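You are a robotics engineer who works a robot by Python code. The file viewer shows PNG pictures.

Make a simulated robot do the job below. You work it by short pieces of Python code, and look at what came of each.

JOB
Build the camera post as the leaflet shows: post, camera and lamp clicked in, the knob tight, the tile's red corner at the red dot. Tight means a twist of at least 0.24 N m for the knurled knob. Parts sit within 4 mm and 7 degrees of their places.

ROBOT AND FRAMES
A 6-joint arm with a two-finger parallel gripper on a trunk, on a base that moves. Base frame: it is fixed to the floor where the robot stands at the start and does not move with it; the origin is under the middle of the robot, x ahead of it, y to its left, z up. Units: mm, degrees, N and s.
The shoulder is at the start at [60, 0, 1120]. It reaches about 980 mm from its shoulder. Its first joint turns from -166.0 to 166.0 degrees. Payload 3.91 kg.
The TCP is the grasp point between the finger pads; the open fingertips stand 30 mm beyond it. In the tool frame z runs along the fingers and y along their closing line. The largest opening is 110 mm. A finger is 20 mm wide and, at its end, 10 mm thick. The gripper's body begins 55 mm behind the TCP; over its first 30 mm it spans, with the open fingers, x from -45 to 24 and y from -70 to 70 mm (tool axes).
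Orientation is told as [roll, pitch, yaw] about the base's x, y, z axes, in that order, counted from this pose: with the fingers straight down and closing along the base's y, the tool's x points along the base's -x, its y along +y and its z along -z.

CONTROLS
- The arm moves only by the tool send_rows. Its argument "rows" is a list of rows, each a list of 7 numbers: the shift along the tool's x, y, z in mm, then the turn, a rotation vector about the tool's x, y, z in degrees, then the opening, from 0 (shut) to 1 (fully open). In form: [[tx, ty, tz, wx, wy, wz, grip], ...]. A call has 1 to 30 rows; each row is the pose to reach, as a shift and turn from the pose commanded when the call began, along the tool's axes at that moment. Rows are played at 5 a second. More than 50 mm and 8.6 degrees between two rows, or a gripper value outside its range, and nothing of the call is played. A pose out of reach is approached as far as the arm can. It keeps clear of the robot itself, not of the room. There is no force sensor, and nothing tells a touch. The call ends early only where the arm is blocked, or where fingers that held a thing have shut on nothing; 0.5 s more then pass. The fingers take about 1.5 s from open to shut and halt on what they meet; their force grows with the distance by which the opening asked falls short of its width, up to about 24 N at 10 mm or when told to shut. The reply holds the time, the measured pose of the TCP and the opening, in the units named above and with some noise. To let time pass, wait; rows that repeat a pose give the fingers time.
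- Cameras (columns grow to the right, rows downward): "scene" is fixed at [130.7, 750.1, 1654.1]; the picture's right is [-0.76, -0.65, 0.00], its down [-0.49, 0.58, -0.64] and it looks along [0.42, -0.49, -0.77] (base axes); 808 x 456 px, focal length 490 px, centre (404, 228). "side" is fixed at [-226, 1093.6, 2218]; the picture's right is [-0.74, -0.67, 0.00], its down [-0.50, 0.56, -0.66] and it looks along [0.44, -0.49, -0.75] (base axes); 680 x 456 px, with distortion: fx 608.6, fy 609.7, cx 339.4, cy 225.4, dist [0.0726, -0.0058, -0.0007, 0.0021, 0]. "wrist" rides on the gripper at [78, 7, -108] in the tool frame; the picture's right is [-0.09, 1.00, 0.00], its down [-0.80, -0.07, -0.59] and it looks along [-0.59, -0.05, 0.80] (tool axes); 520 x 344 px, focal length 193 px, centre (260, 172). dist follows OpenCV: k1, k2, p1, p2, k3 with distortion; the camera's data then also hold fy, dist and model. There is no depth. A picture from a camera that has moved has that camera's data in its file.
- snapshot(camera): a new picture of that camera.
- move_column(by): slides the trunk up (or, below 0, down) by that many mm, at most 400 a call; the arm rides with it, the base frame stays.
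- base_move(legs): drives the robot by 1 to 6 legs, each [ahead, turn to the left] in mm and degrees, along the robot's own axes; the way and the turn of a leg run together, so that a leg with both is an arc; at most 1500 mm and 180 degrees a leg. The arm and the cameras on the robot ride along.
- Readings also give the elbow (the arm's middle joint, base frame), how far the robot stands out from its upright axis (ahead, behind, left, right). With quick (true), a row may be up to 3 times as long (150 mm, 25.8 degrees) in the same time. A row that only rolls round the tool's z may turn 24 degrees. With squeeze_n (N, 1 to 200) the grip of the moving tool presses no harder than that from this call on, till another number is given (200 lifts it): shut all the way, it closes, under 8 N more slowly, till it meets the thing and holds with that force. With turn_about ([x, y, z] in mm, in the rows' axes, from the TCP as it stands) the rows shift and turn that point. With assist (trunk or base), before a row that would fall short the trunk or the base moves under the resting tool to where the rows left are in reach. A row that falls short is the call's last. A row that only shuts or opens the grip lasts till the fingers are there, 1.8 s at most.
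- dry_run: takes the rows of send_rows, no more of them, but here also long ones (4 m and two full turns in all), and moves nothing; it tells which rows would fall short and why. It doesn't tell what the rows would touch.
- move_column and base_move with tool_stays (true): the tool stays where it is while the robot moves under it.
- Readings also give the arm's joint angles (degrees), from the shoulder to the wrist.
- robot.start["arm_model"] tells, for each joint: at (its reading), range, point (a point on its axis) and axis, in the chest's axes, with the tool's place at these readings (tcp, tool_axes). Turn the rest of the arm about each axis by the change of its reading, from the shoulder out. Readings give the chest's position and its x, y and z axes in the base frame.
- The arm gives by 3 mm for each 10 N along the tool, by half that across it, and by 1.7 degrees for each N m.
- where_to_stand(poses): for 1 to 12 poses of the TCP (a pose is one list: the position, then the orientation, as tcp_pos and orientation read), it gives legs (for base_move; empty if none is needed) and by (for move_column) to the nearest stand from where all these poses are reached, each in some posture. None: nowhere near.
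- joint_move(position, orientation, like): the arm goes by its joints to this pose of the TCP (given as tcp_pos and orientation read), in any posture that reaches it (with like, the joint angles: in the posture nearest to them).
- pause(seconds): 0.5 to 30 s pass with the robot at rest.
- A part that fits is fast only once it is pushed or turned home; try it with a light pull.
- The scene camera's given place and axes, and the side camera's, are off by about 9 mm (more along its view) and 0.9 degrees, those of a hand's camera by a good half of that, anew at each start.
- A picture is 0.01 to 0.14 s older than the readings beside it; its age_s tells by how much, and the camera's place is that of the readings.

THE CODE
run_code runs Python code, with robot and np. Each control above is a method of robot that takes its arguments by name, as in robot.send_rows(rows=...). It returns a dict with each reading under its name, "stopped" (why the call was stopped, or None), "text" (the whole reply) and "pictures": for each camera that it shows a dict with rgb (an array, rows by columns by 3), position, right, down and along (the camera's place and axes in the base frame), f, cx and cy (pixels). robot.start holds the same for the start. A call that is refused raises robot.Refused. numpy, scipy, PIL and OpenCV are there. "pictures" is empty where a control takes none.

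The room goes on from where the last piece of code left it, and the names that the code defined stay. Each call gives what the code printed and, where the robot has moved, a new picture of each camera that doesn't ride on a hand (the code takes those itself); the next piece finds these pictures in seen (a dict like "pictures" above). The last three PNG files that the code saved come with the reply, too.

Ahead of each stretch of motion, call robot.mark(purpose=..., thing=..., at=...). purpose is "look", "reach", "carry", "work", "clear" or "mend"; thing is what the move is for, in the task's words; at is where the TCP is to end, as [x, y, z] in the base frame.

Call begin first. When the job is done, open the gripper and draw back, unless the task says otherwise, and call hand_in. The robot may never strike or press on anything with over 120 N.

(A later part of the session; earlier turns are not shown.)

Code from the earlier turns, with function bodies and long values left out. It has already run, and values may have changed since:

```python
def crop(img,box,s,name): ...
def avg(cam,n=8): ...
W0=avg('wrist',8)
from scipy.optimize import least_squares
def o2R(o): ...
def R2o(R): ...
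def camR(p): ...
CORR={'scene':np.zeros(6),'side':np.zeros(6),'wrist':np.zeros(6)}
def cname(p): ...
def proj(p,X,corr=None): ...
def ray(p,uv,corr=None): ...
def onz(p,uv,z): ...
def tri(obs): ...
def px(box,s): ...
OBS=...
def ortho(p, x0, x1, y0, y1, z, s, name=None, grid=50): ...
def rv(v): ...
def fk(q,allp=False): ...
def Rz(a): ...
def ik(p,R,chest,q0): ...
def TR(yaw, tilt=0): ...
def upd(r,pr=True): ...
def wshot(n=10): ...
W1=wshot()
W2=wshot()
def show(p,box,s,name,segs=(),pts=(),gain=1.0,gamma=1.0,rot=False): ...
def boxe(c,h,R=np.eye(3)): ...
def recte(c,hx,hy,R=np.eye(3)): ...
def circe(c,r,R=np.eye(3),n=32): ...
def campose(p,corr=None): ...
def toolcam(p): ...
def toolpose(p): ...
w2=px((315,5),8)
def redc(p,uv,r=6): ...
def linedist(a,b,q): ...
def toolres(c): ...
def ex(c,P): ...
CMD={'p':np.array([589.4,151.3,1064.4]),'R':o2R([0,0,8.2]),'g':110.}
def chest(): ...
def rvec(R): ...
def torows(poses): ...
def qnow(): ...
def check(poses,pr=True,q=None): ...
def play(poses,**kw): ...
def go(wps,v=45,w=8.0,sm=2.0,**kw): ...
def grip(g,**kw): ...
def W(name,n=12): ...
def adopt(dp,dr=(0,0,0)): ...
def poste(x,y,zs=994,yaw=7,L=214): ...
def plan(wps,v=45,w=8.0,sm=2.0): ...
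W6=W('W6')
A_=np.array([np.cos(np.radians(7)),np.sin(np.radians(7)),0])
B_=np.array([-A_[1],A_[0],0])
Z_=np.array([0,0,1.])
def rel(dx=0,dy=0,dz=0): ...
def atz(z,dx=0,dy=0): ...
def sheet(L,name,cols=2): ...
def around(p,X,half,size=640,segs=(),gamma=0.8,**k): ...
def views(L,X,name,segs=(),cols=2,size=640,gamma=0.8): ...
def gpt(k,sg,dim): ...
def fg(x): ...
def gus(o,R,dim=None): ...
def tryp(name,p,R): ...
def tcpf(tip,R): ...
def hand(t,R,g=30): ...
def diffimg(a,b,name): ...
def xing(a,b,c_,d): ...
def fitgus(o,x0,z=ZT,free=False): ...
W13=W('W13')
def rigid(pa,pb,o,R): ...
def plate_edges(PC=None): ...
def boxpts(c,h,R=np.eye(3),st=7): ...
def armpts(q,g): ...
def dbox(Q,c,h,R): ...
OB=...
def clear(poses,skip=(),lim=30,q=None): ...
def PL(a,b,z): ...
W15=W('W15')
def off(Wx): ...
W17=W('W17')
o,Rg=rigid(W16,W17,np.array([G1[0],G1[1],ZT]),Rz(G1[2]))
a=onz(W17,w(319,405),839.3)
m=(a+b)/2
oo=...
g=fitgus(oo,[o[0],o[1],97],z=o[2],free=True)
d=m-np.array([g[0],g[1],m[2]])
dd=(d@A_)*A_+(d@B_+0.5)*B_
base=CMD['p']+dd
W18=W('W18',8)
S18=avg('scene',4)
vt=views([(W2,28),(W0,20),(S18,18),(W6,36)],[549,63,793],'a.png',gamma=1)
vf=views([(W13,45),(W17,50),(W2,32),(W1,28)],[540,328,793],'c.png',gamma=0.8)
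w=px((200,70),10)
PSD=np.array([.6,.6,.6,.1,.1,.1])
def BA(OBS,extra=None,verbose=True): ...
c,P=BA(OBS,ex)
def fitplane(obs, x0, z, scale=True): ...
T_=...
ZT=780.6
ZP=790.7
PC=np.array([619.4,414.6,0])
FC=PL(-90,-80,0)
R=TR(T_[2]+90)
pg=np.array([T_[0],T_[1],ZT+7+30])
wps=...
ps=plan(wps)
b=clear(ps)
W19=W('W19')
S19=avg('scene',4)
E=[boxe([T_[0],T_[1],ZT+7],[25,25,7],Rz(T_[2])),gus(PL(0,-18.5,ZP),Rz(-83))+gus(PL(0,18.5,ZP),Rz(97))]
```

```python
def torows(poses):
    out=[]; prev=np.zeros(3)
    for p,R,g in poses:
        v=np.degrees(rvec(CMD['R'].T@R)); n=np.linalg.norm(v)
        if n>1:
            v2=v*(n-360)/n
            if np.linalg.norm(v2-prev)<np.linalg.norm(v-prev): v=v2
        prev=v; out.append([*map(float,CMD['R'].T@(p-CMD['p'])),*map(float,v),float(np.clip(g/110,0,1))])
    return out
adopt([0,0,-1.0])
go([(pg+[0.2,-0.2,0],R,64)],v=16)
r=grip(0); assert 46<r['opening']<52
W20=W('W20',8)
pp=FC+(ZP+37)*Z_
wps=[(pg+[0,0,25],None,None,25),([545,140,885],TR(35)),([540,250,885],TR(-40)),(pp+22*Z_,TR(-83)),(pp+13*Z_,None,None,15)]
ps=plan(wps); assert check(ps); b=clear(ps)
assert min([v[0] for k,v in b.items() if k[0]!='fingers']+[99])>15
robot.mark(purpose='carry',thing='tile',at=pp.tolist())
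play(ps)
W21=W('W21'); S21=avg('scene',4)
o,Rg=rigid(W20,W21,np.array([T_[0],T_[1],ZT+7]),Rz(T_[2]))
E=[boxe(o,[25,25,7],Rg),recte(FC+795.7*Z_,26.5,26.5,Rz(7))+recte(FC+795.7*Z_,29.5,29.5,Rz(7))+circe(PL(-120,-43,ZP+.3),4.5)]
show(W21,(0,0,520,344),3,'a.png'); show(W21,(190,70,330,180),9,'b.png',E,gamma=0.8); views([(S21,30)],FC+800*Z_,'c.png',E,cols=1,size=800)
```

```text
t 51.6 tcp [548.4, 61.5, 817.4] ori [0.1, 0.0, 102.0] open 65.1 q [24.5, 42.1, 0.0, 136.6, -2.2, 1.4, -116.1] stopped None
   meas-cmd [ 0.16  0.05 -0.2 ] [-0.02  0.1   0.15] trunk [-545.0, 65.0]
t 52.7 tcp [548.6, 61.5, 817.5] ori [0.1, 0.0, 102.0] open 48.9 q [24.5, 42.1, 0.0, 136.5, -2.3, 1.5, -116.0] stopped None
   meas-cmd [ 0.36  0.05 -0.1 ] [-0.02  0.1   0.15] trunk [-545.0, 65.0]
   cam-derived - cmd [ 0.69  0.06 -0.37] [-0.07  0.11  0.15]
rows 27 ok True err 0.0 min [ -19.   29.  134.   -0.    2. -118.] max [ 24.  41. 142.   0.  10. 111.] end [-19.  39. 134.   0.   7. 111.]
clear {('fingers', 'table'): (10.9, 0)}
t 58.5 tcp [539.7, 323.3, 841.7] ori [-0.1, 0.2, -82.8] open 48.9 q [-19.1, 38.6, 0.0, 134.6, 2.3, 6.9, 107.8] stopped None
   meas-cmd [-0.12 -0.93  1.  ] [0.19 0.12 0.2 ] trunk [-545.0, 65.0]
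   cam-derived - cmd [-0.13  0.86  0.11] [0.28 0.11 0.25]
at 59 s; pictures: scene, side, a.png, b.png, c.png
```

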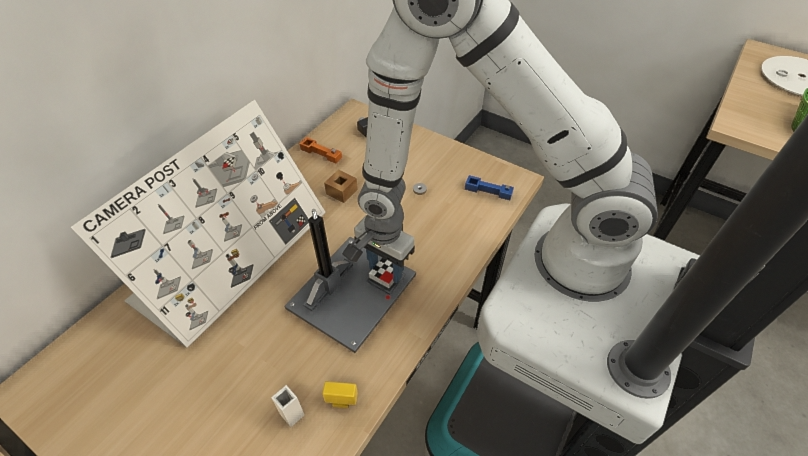

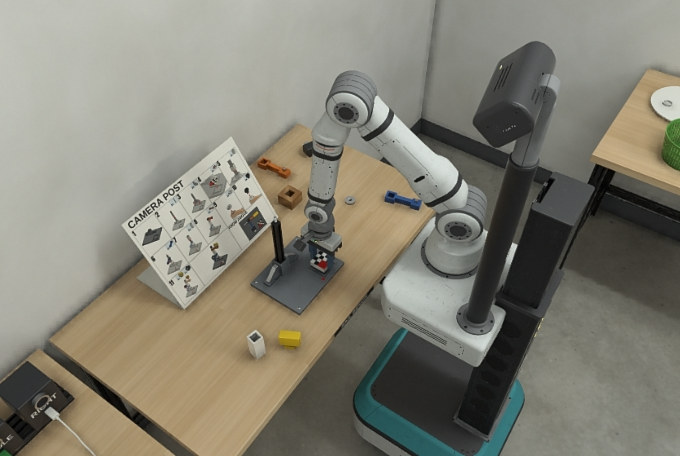

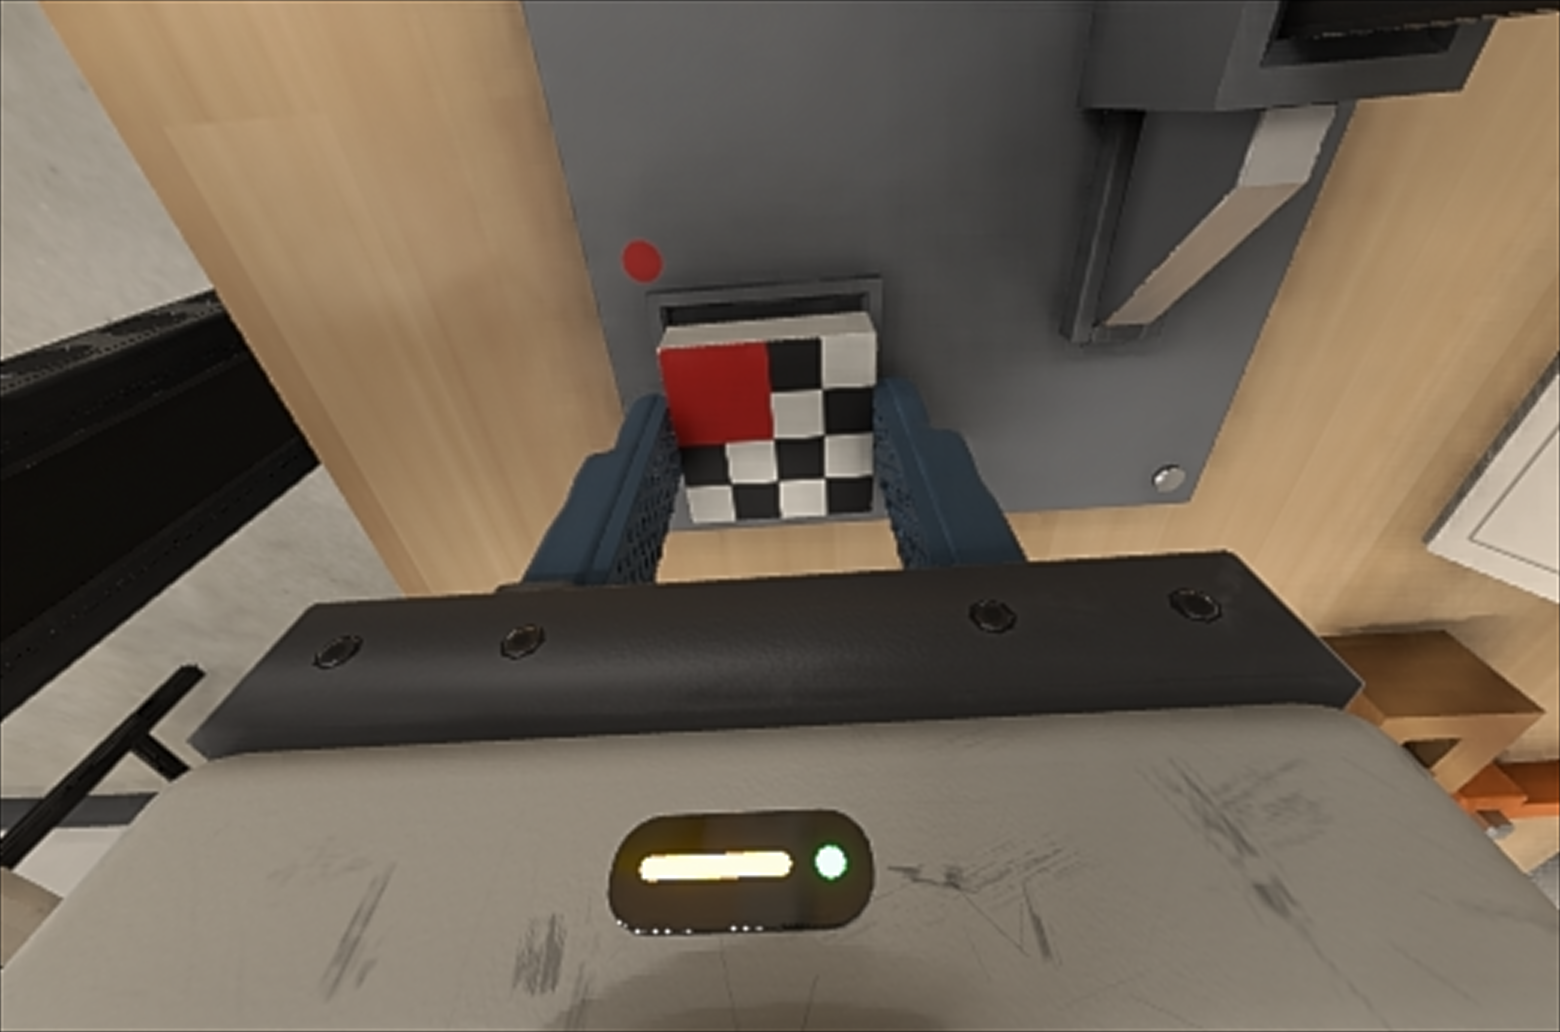

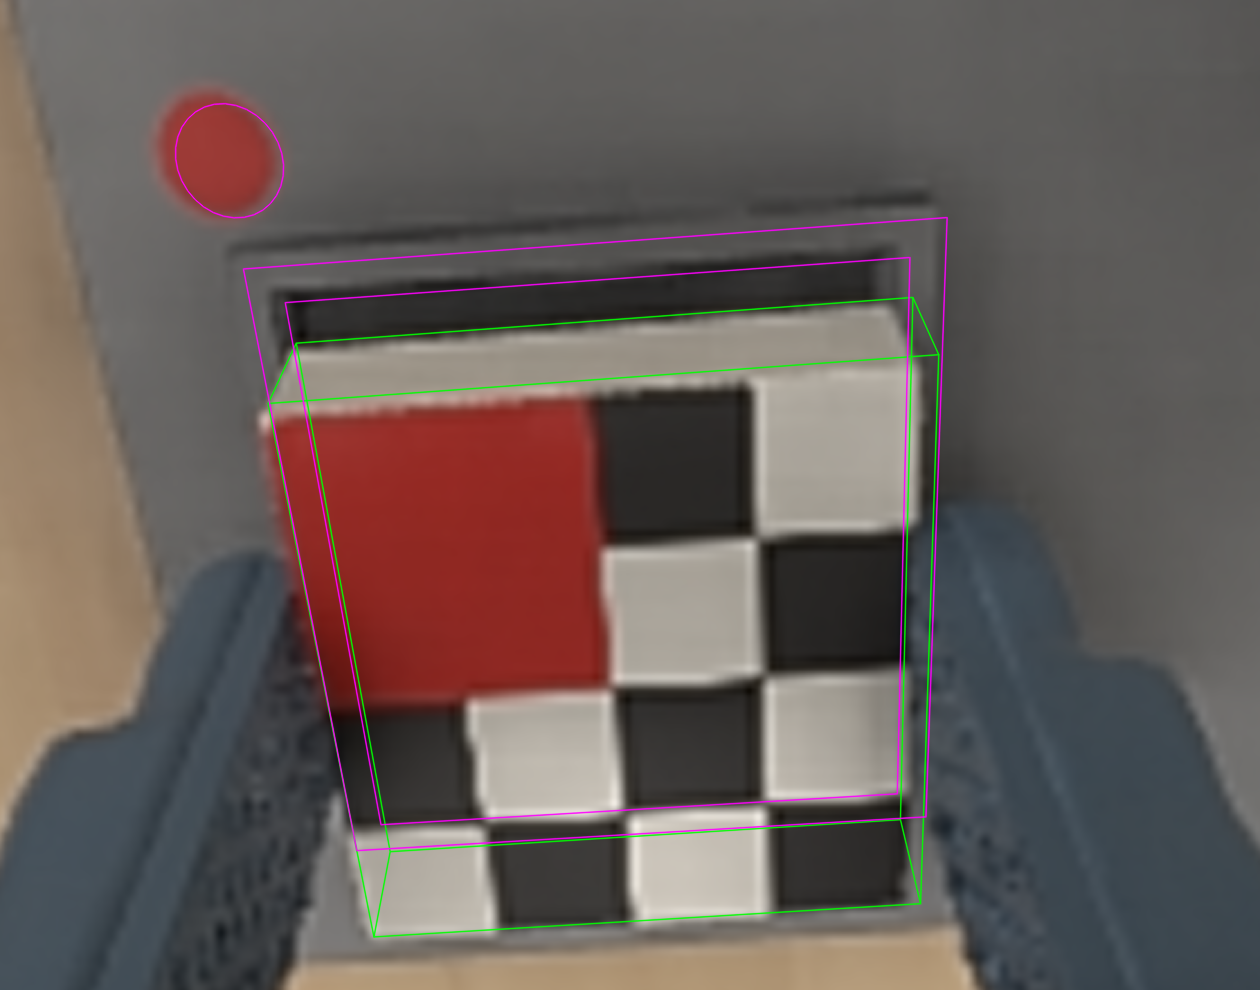

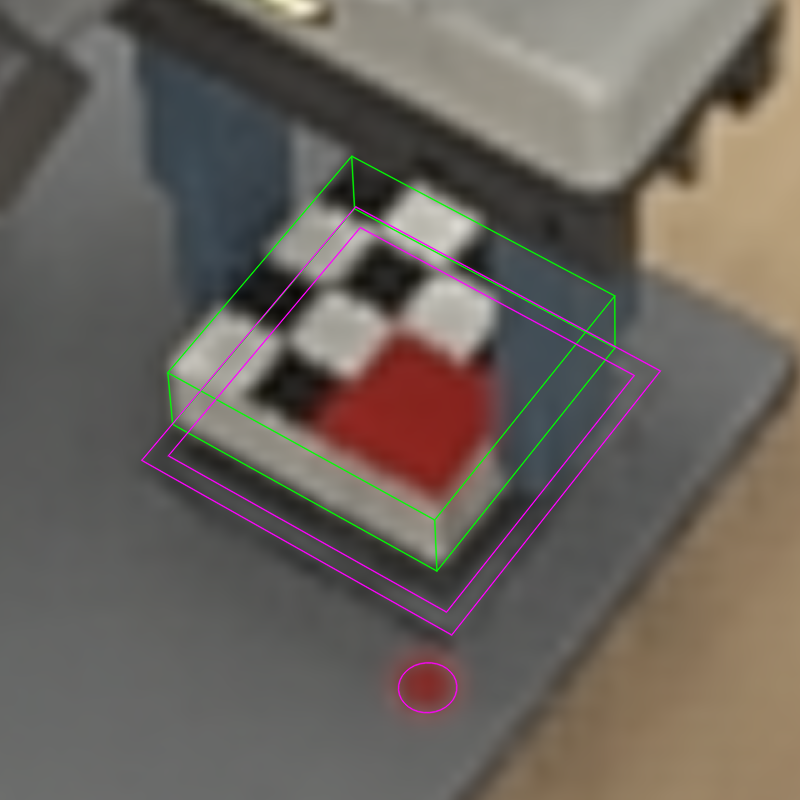

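```python
w=px((190,70),9)
t_=fitplane([([0,0,0],(W21,w(612,688))),([-12.5,-12.5,0],(W21,w(757,539))),([12.5,12.5,0],(W21,w(484,823))),([-12.5,12.5,0],(W21,w(767,804))),([0,12.5,0],(W21,w(625,814))),([-12.5,0,0],(W21,w(763,678)))],[o[0],o[1],187],o[2]+7)
a=onz(W21,w(272,291),795.7); b=onz(W21,w(897,247),795.7); wd=np.linalg.norm(a-b); fc=(a+b)/2-wd/2*B_; print(wd,fc,np.degrees(np.arctan2(*(b-a)[1::-1])))
d=np.r_[fc[:2]-t_[:2],0]; print(d)
assert np.linalg.norm(d)<3
base=CMD['p']+d
r=go([(base-3*Z_,Rz(-0.2)@CMD['R']),base-14.5*Z_],v=6)
W22=W('W22',8); S22=avg('scene',4)
show(W22,(190,70,330,180),8,'b.png',gamma=0.7)
```

```text
fit [539.493, 323.895, 187.408, 0.99] 0.06
52.84425479467828 [538.68 325.16 795.7 ] 6.883770150953601
[-0.82  1.26  0.  ]
t 59.6 tcp [539.7, 326.1, 829.3] ori [0.1, 0.1, -83.1] open 48.9 q [-19.5, 40.6, 0.0, 134.2, -0.3, 5.1, 111.1] stopped None
   meas-cmd [0.7  0.61 3.1 ] [ 0.11 -0.09  0.1 ] trunk [-545.0, 65.0]
   cam-derived - cmd [-0.27 -0.81  2.54] [-0.03 -0.08 -0.08]
at 60 s; pictures: scene, side, b.png
```

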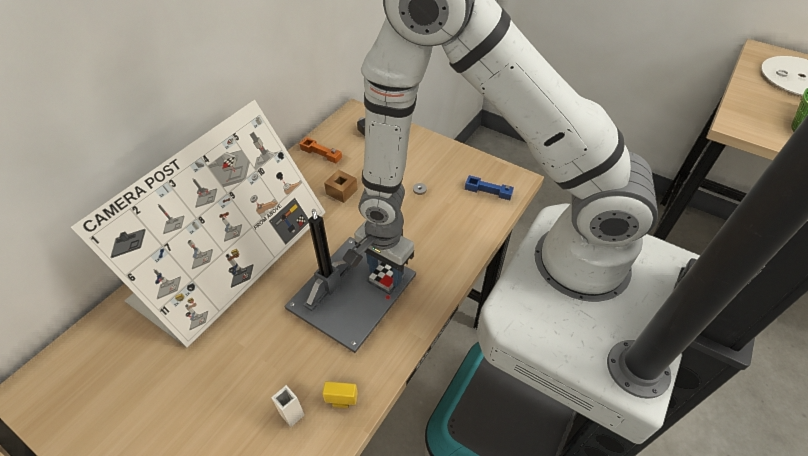

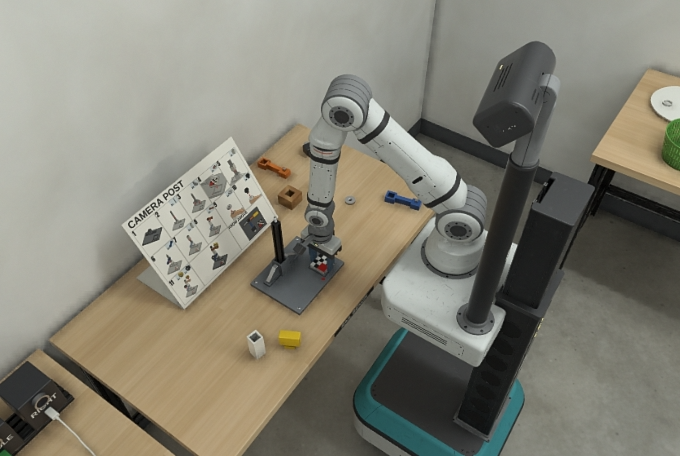

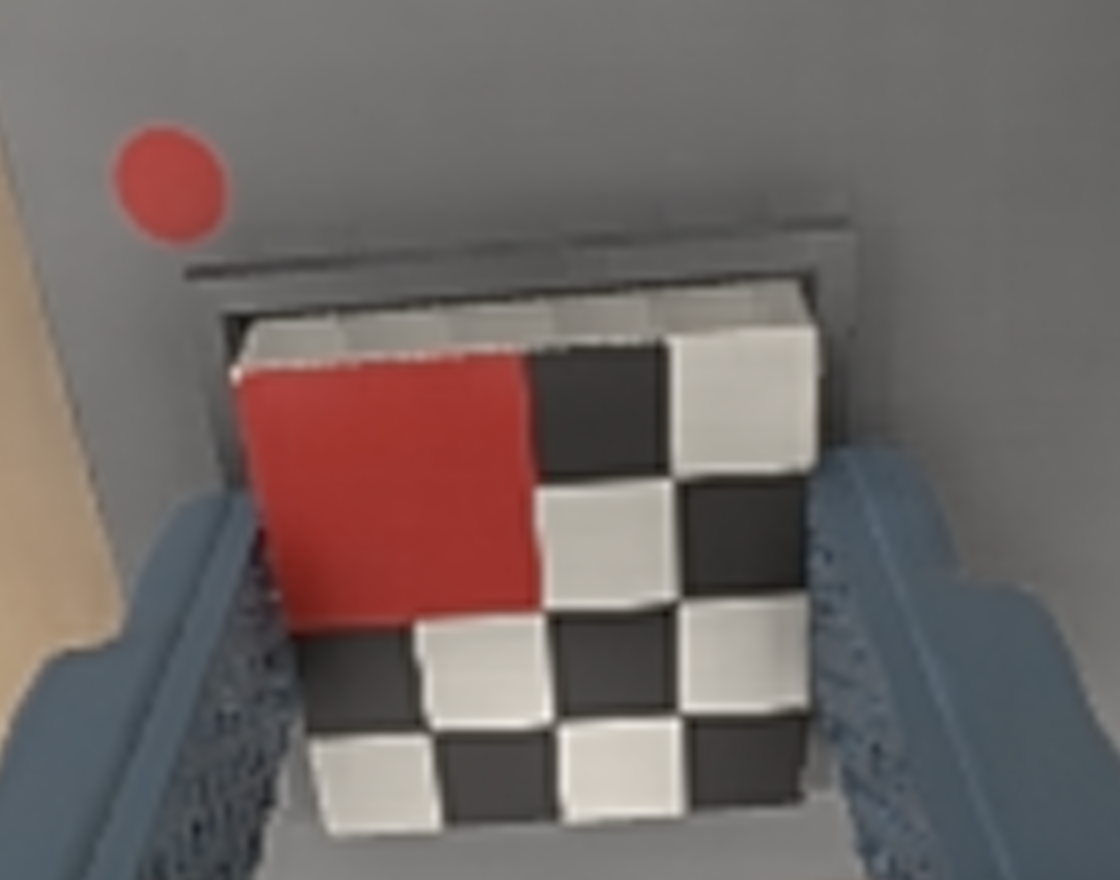

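```python
ZT=779.
SP=np.array([770.5,92.4,-0.6]); R=TR(SP[2]-90,-45); ST_=np.array([0,6,17.])
pg=tcpf(np.r_[SP[:2],ZT]+Rz(SP[2])@ST_,R)
wps=[(atz(862),None,62,25),([590,255,890],TR(-85,-12),56),(pg+[-25,20,65],R,50),(pg+[0,0,42],R,48,25)]
ps=plan(wps); assert check(ps); b=clear(ps)
assert min([v[0] for k,v in b.items() if k[0]!='fingers']+[99])>15
robot.mark(purpose='clear',thing='tile',at=atz(862).tolist())
play([(CMD['p']+2*Z_,CMD['R'],62)])
robot.mark(purpose='reach',thing='short spacer',at=pg.tolist())
go(wps)
W23=W('W23'); S23=avg('scene',4)
E=[boxe([SP[0],SP[1],ZT+20],[15.2,15.2,20],Rz(SP[2]))]
show(W23,(0,0,520,344),3,'a.png'); show(W23,(200,70,320,190),9,'b.png',E,gamma=1); views([(S23,30)],FC+800*Z_,'c.png',[boxe(FC+(ZP+8)*Z_,[25,25,8],Rz(7))],cols=1,size=800)
clear([(pg,R,46)],lim=40)
```

```text
rows 12 ok True err 0.0 min [-20.  33.  88.   0.   6.  32.] max [ 30.  59. 135.  49.  63. 111.] end [30. 59. 88. 48. 63. 34.]
clear {('fingers', 'table'): (21.0, 0), ('fingers', 'spS'): (15.2, 11)}
t 60.3 tcp [539.9, 326.2, 829.0] ori [0.1, 0.1, -83.1] open 61.8 q [-19.6, 40.6, 0.0, 134.2, -0.4, 5.1, 111.3] stopped None
   meas-cmd [0.9  0.71 0.8 ] [ 0.11 -0.09  0.1 ] trunk [-545.0, 65.0]
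t 63.4 tcp [769.2, 77.5, 859.0] ori [0.4, 44.9, -90.2] open 47.7 q [30.6, 58.5, 0.0, 88.9, 47.5, 62.9, 33.8] stopped None
   meas-cmd [-1.14  0.31 -0.21] [-0.1  -0.28  0.12] trunk [-545.0, 65.0]
   cam-derived - cmd [-0.29 -0.57  0.92] [-0.07 -0.2   0.08]
clear {('fingers', 'spS'): (6.5, 0), ('fingers', 'table'): (8.9, 0), ('fingers', 'knob'): (38.1, 0), ('body', 'knob'): (23.8, 0)}
at 63 s; pictures: scene, side, a.png, b.png, c.png
```

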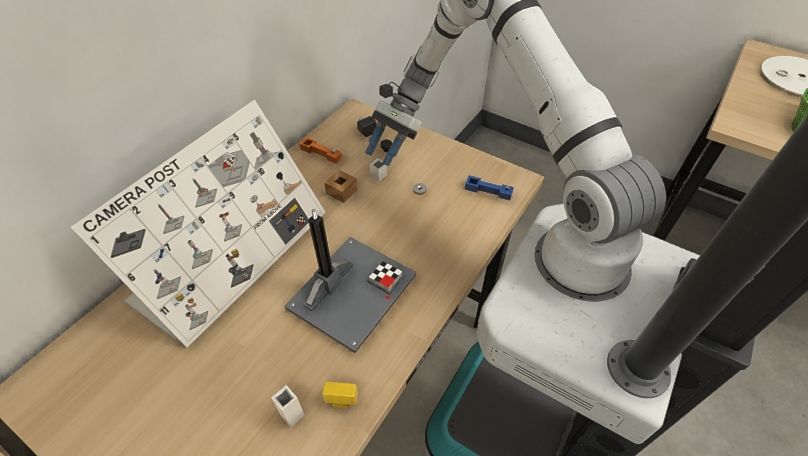

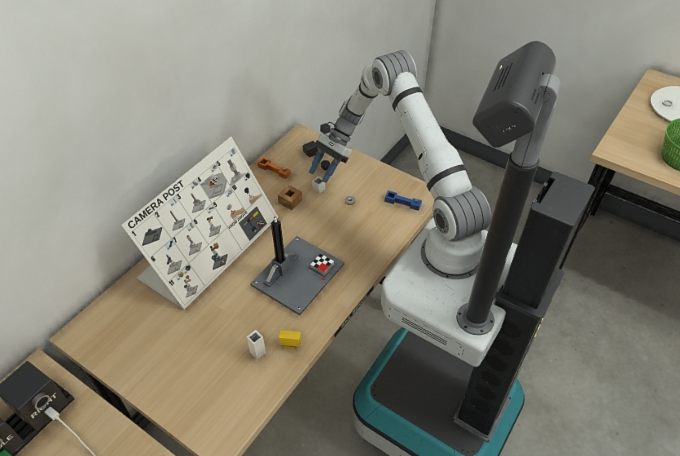

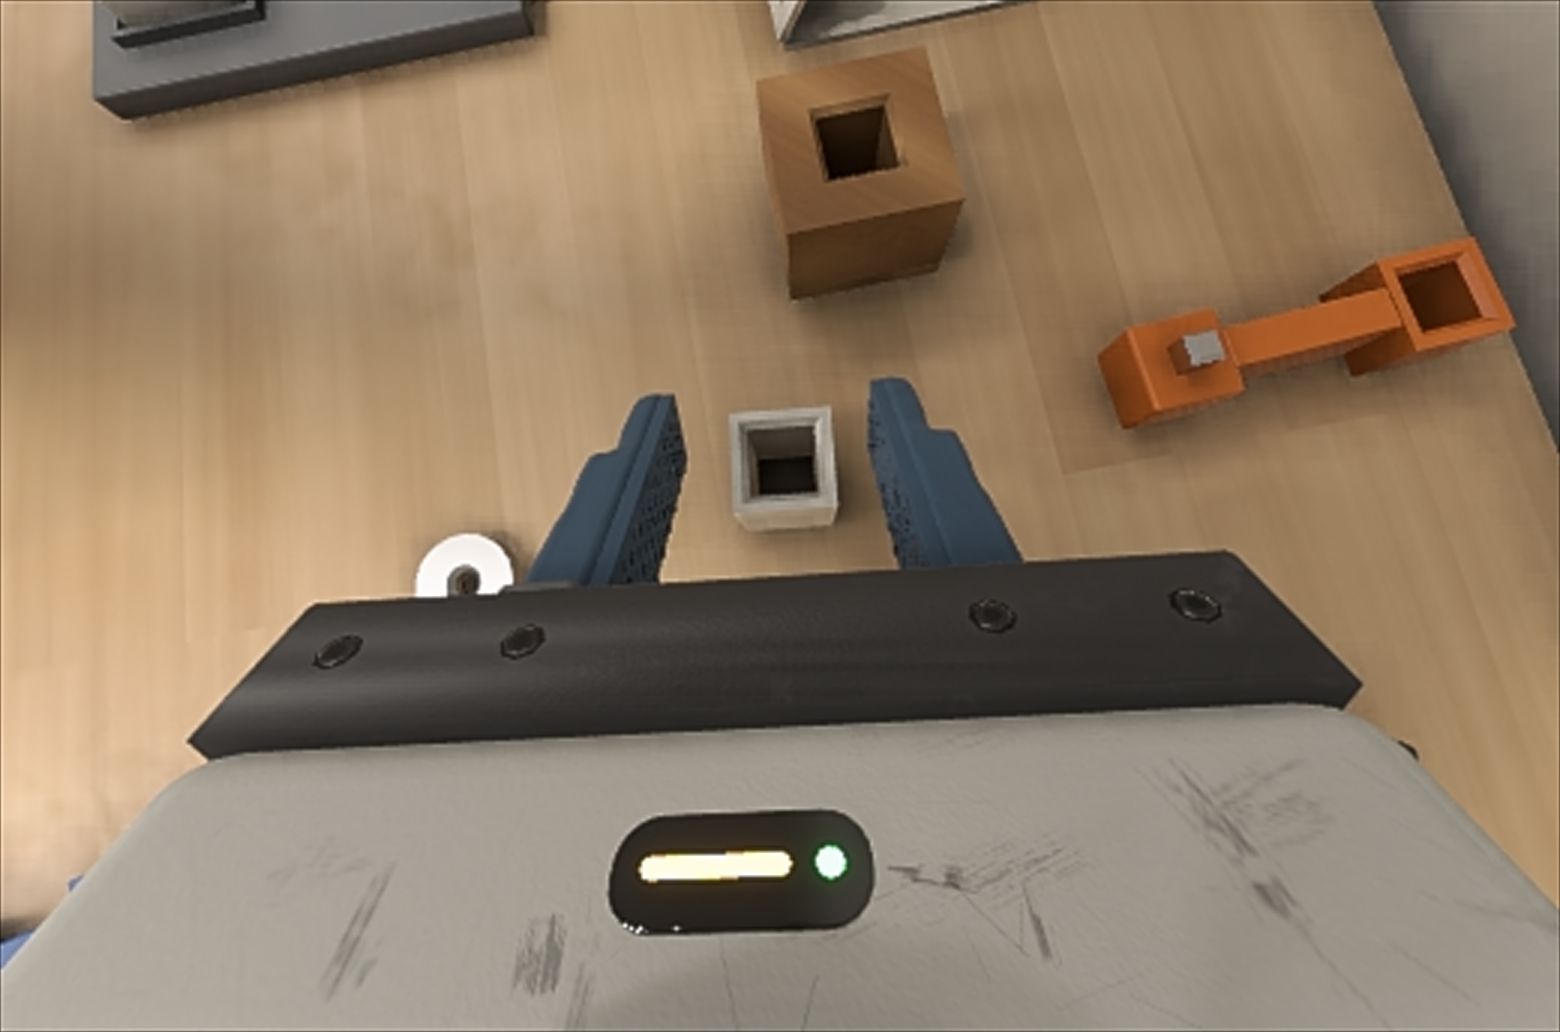

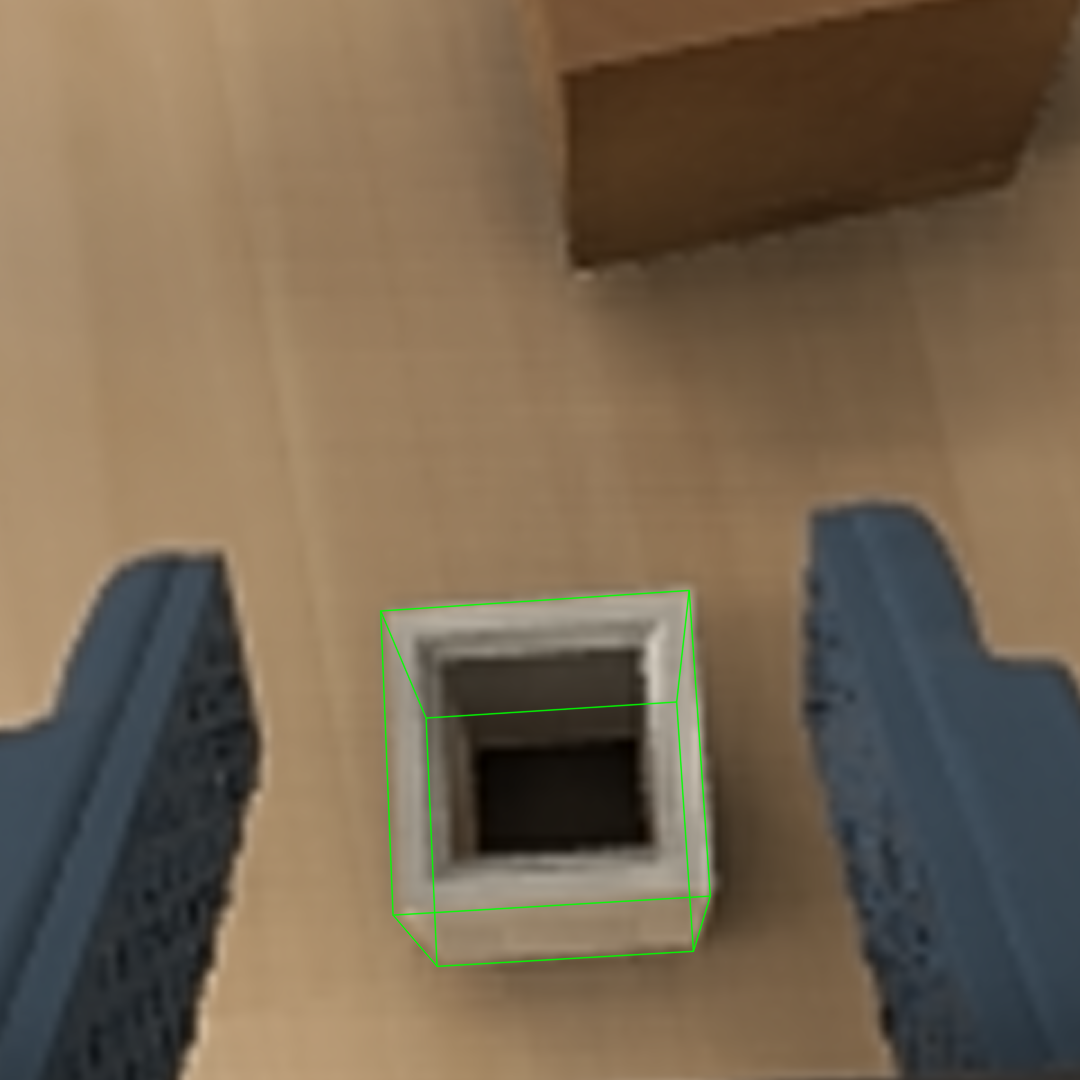

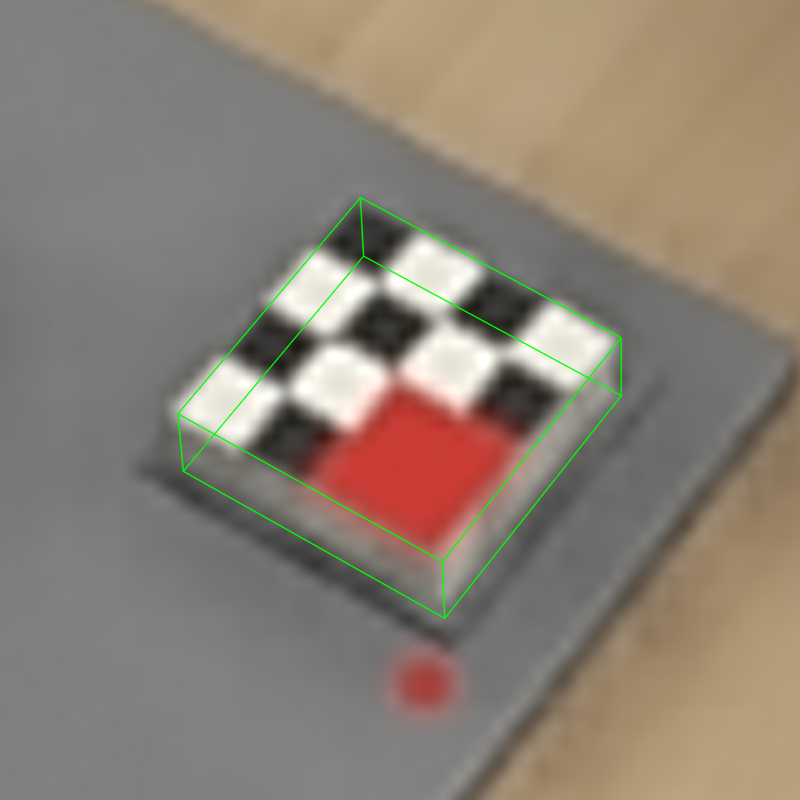

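```python
go([(pg+[0.5,0,0],R,44)],v=16)
r=grip(0); assert 27<r['opening']<32
W24=W('W24',8)
Rp=TR(-83,-45)
def spt(zb): return tcpf(PC+zb*Z_+Rz(7)@ST_,Rp)
wps=[(pg+[0,0,50],None,None,30),(spt(1040)+[45,-100,0],Rp),spt(1042),(spt(1019),None,None,12)]
ps=plan(wps); assert check(ps); b=clear(ps,skip=['spS'])
assert min([v[0] for k,v in b.items() if k[0]!='fingers']+[99])>15
del OB['spS']
robot.mark(purpose='carry',thing='short spacer',at=spt(840.6).tolist())
play(ps)
W25=W('W25'); S25=avg('scene',4)
o,Rg=rigid(W24,W25,np.array([SP[0],SP[1],ZT+20]),Rz(SP[2]))
def postE(c=None):
    c=PC if c is None else c
    return recte(c+1002*Z_,10,10,Rz(7))+recte(c+1008*Z_,7,7,Rz(7))+circe(c+1024.5*Z_,4)+recte(c+840.6*Z_,18,18,Rz(7))
E=[boxe(o,[15.2,15.2,20],Rg),postE()]
show(W25,(0,0,520,344),3,'a.png'); show(W25,(215,105,305,195),12,'b.png',E,gamma=0.7); views([(S25,30)],PC+1020*Z_,'c.png',E,cols=1,size=800)
```

```text
t 64.7 tcp [769.4, 77.5, 817.3] ori [0.4, 44.9, -90.1] open 44.9 q [30.5, 63.6, 0.0, 86.4, 48.6, 61.1, 31.7] stopped None
   meas-cmd [-1.44  0.31  0.09] [-0.1  -0.28  0.22] trunk [-545.0, 65.0]
t 65.5 tcp [769.6, 77.4, 817.1] ori [0.4, 44.9, -90.1] open 29.2 q [30.5, 63.6, 0.0, 86.3, 48.6, 61.1, 31.7] stopped None
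   meas-cmd [-1.24  0.21 -0.11] [-0.1  -0.28  0.22] trunk [-545.0, 65.0]
   cam-derived - cmd [-0.06  1.   -0.53] [ 0.09 -0.24  0.01]
rows 16 ok True err 0.0 min [-5. 20. 87. 48. 52. 33.] max [ 30.  63. 122.  63.  63.  51.] end [ -5.  22. 122.  63.  52.  48.]
clear {('fingers', 'table'): (12.9, 0), ('body', 'knob'): (28.0, 0), ('fingers', 'stud'): (5.1, 15), ('fingers', 'post'): (21.9, 15)}
t 69.0 tcp [620.8, 401.3, 1056.4] ori [-0.2, 44.7, -83.4] open 29.4 q [-5.3, 21.3, 0.0, 122.6, 63.2, 51.5, 48.5] stopped None
   meas-cmd [-0.45  1.8  -0.81] [-0.31  0.11 -0.26] trunk [-545.0, 65.0]
   cam-derived - cmd [-0.19  2.08 -0.82] [-0.3   0.13 -0.27]
at 69 s; pictures: scene, side, a.png, b.png, c.png
```

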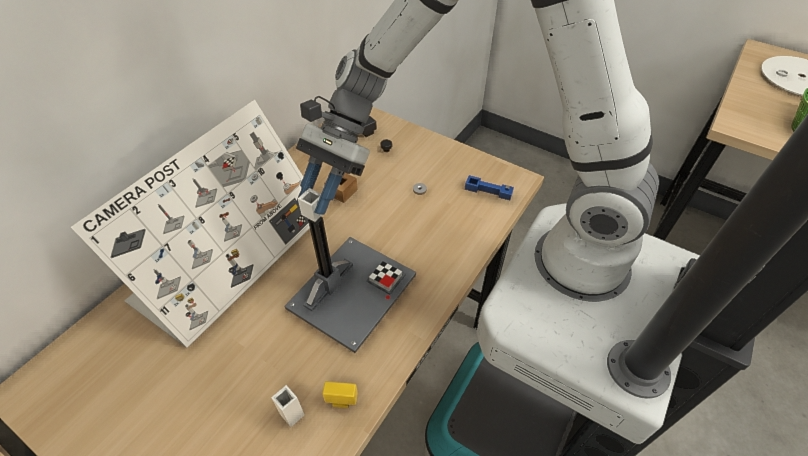

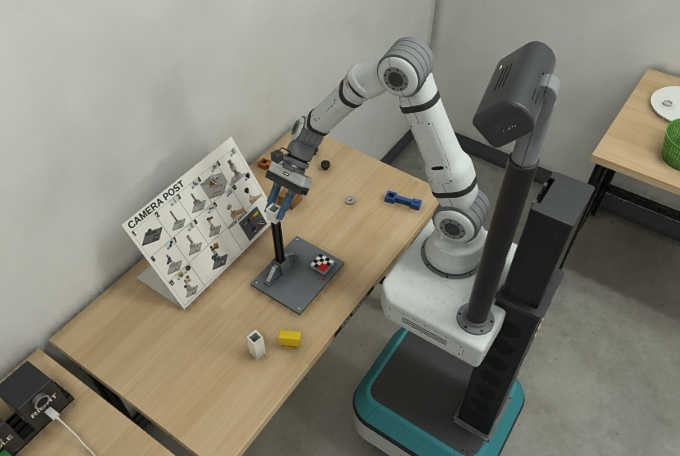

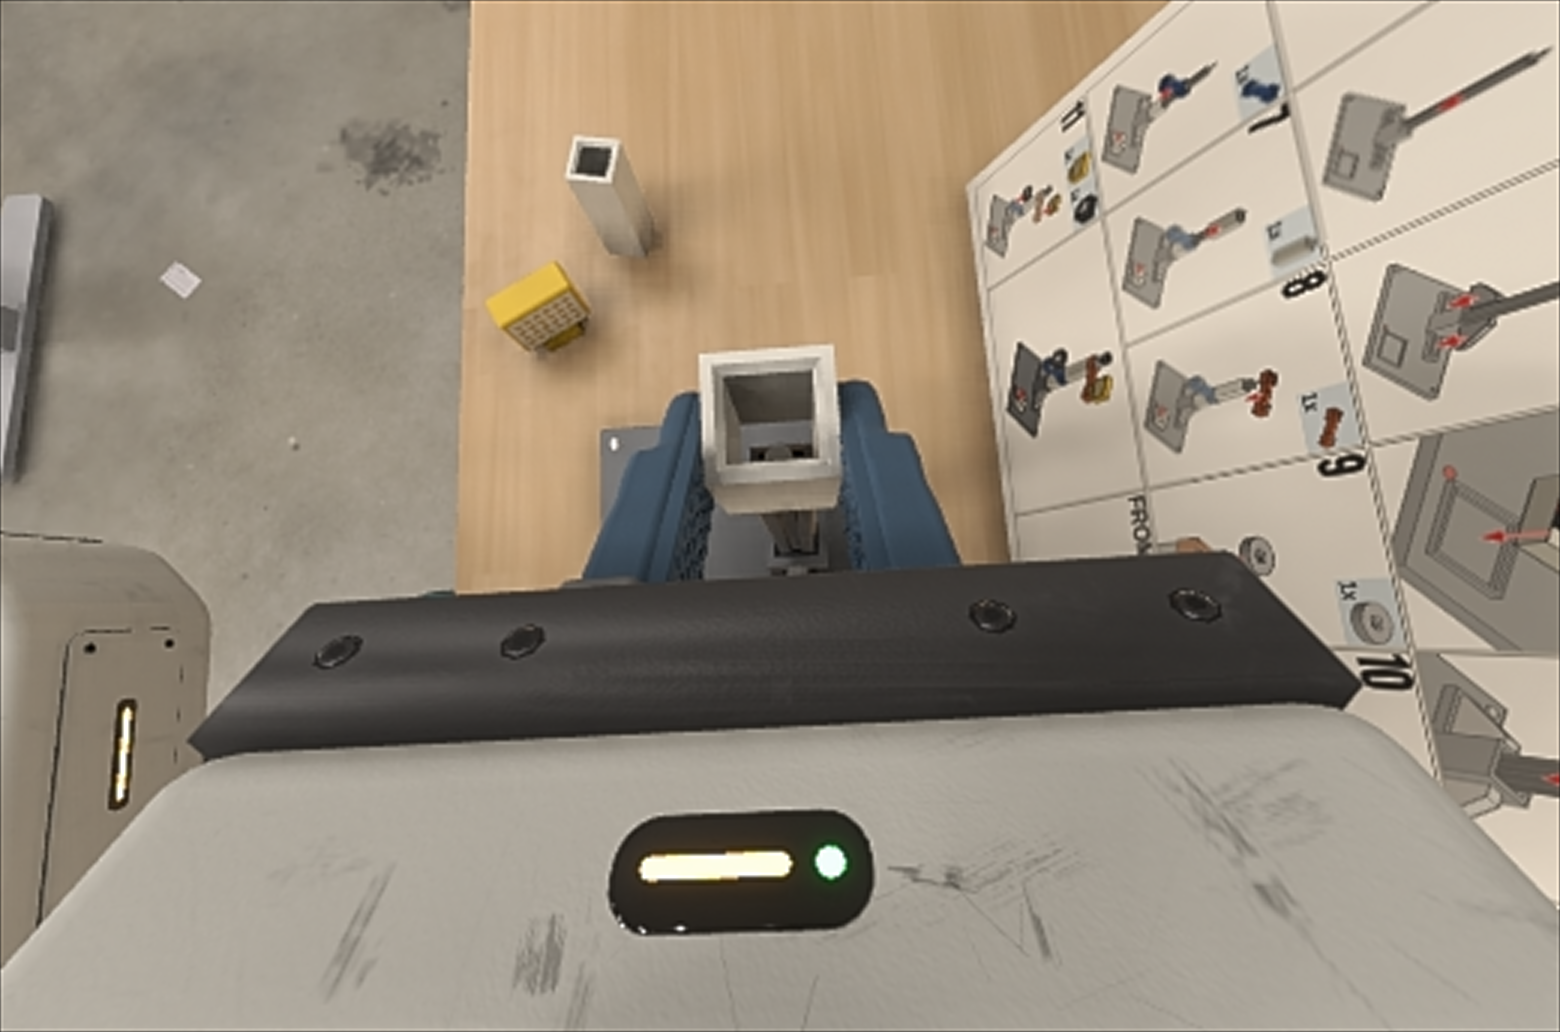

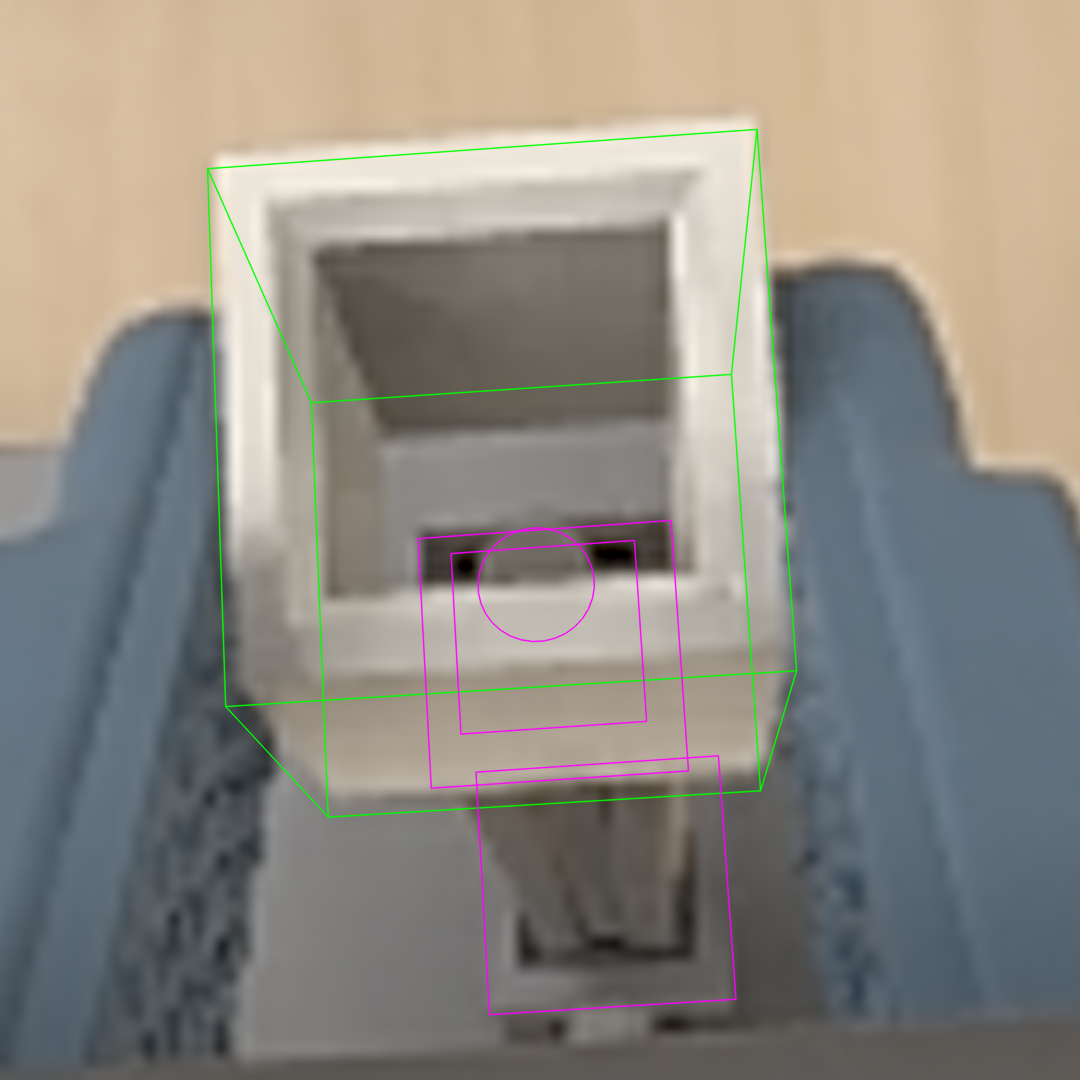

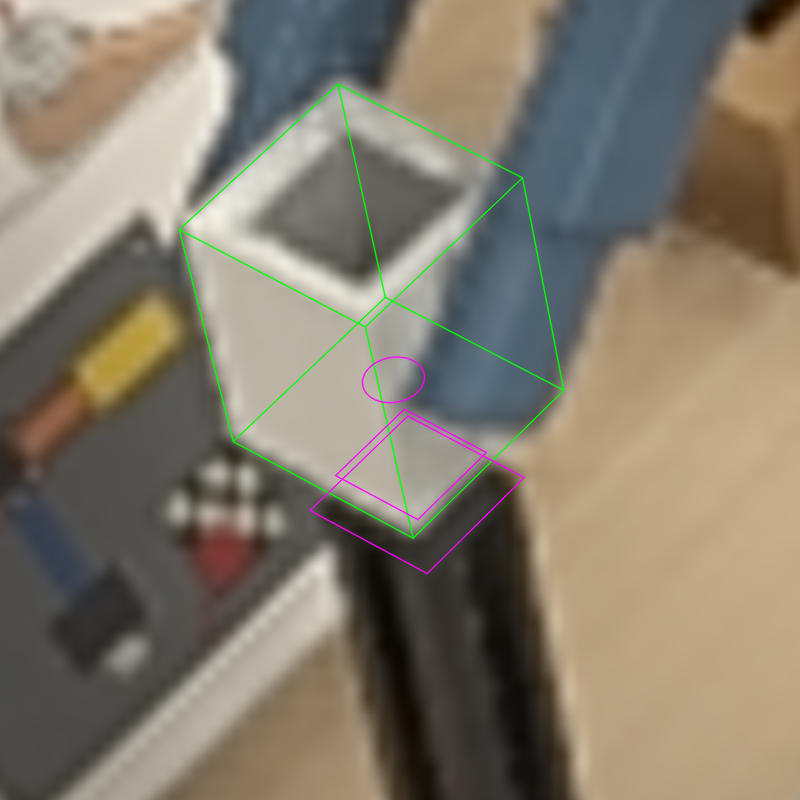

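```python
w=px((215,105),12)
s_=fitplane([([-15,15,0],(W25,w(209,155))),([15,15,0],(W25,w(756,116))),([15,-15,0],(W25,w(790,648))),([-15,-15,0],(W25,w(236,682))),([-15,-15,-40],(W25,w(328,800))),([15,-15,-40],(W25,w(757,773)))],[o[0],o[1],7],o[2]+20)
d=np.r_[PC[:2]+0.3*B_[:2]-s_[:2],0]; print(o,d)
base=CMD['p']+d
r=go([(base-6*Z_,Rz(0.2)@CMD['R']),base-36*Z_],v=10)
lag=r['tcp_pos'][2]-CMD['p'][2]
if lag<2.5 and not r['stopped']:
    zf=spt(840.6)[2]
    ps=plan([(atz(zf+12),None,None,24),(atz(zf-0.5),None,None,8)]); b=clear(ps)
    assert min([v[0] for k,v in b.items() if k[0]!='fingers']+[99])>8
    r=play(ps)
W26=W('W26',8); S26=avg('scene',4)
show(W26,(0,0,520,344),2,'a.png'); views([(S26,50)],PC+900*Z_,'c.png',[boxe(PC+860.6*Z_,[15,15,20],Rz(7))],cols=1,size=800)
```

```text
fit [618.88, 416.616, 6.576, 0.999] 0.28
[ 618.86  415.51 1038.62] [ 0.48 -1.72  0.  ]
t 70.5 tcp [621.5, 400.5, 1020.9] ori [-0.2, 45.2, -83.0] open 29.4 q [-4.8, 25.7, 0.0, 123.5, 67.0, 50.1, 41.7] stopped None
   meas-cmd [-0.24  2.72 -0.31] [ 0.18  0.16 -0.06] trunk [-545.0, 65.0]
clear {('fingers', 'post'): (-5.3, 0), ('fingers', 'stud'): (0.7, 0), ('body', 'post'): (29.0, 7), ('cam', 'stud'): (24.1, 8), ('fingers', 'sock'): (10.0, 8), ('cam', 'post'): (17.7, 8)}
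t 72.6 tcp [620.0, 400.1, 879.3] ori [-0.4, 45.2, -83.0] open 29.4 q [-4.8, 45.1, 0.0, 121.7, 82.4, 45.5, 18.8] stopped None
   meas-cmd [-1.74  2.32  0.99] [0.16 0.3  0.08] trunk [-545.0, 65.0]
   cam-derived - cmd [-1.14  1.38  2.3 ] [0.22 0.32 0.21]
at 73 s; pictures: scene, side, a.png, c.png
```

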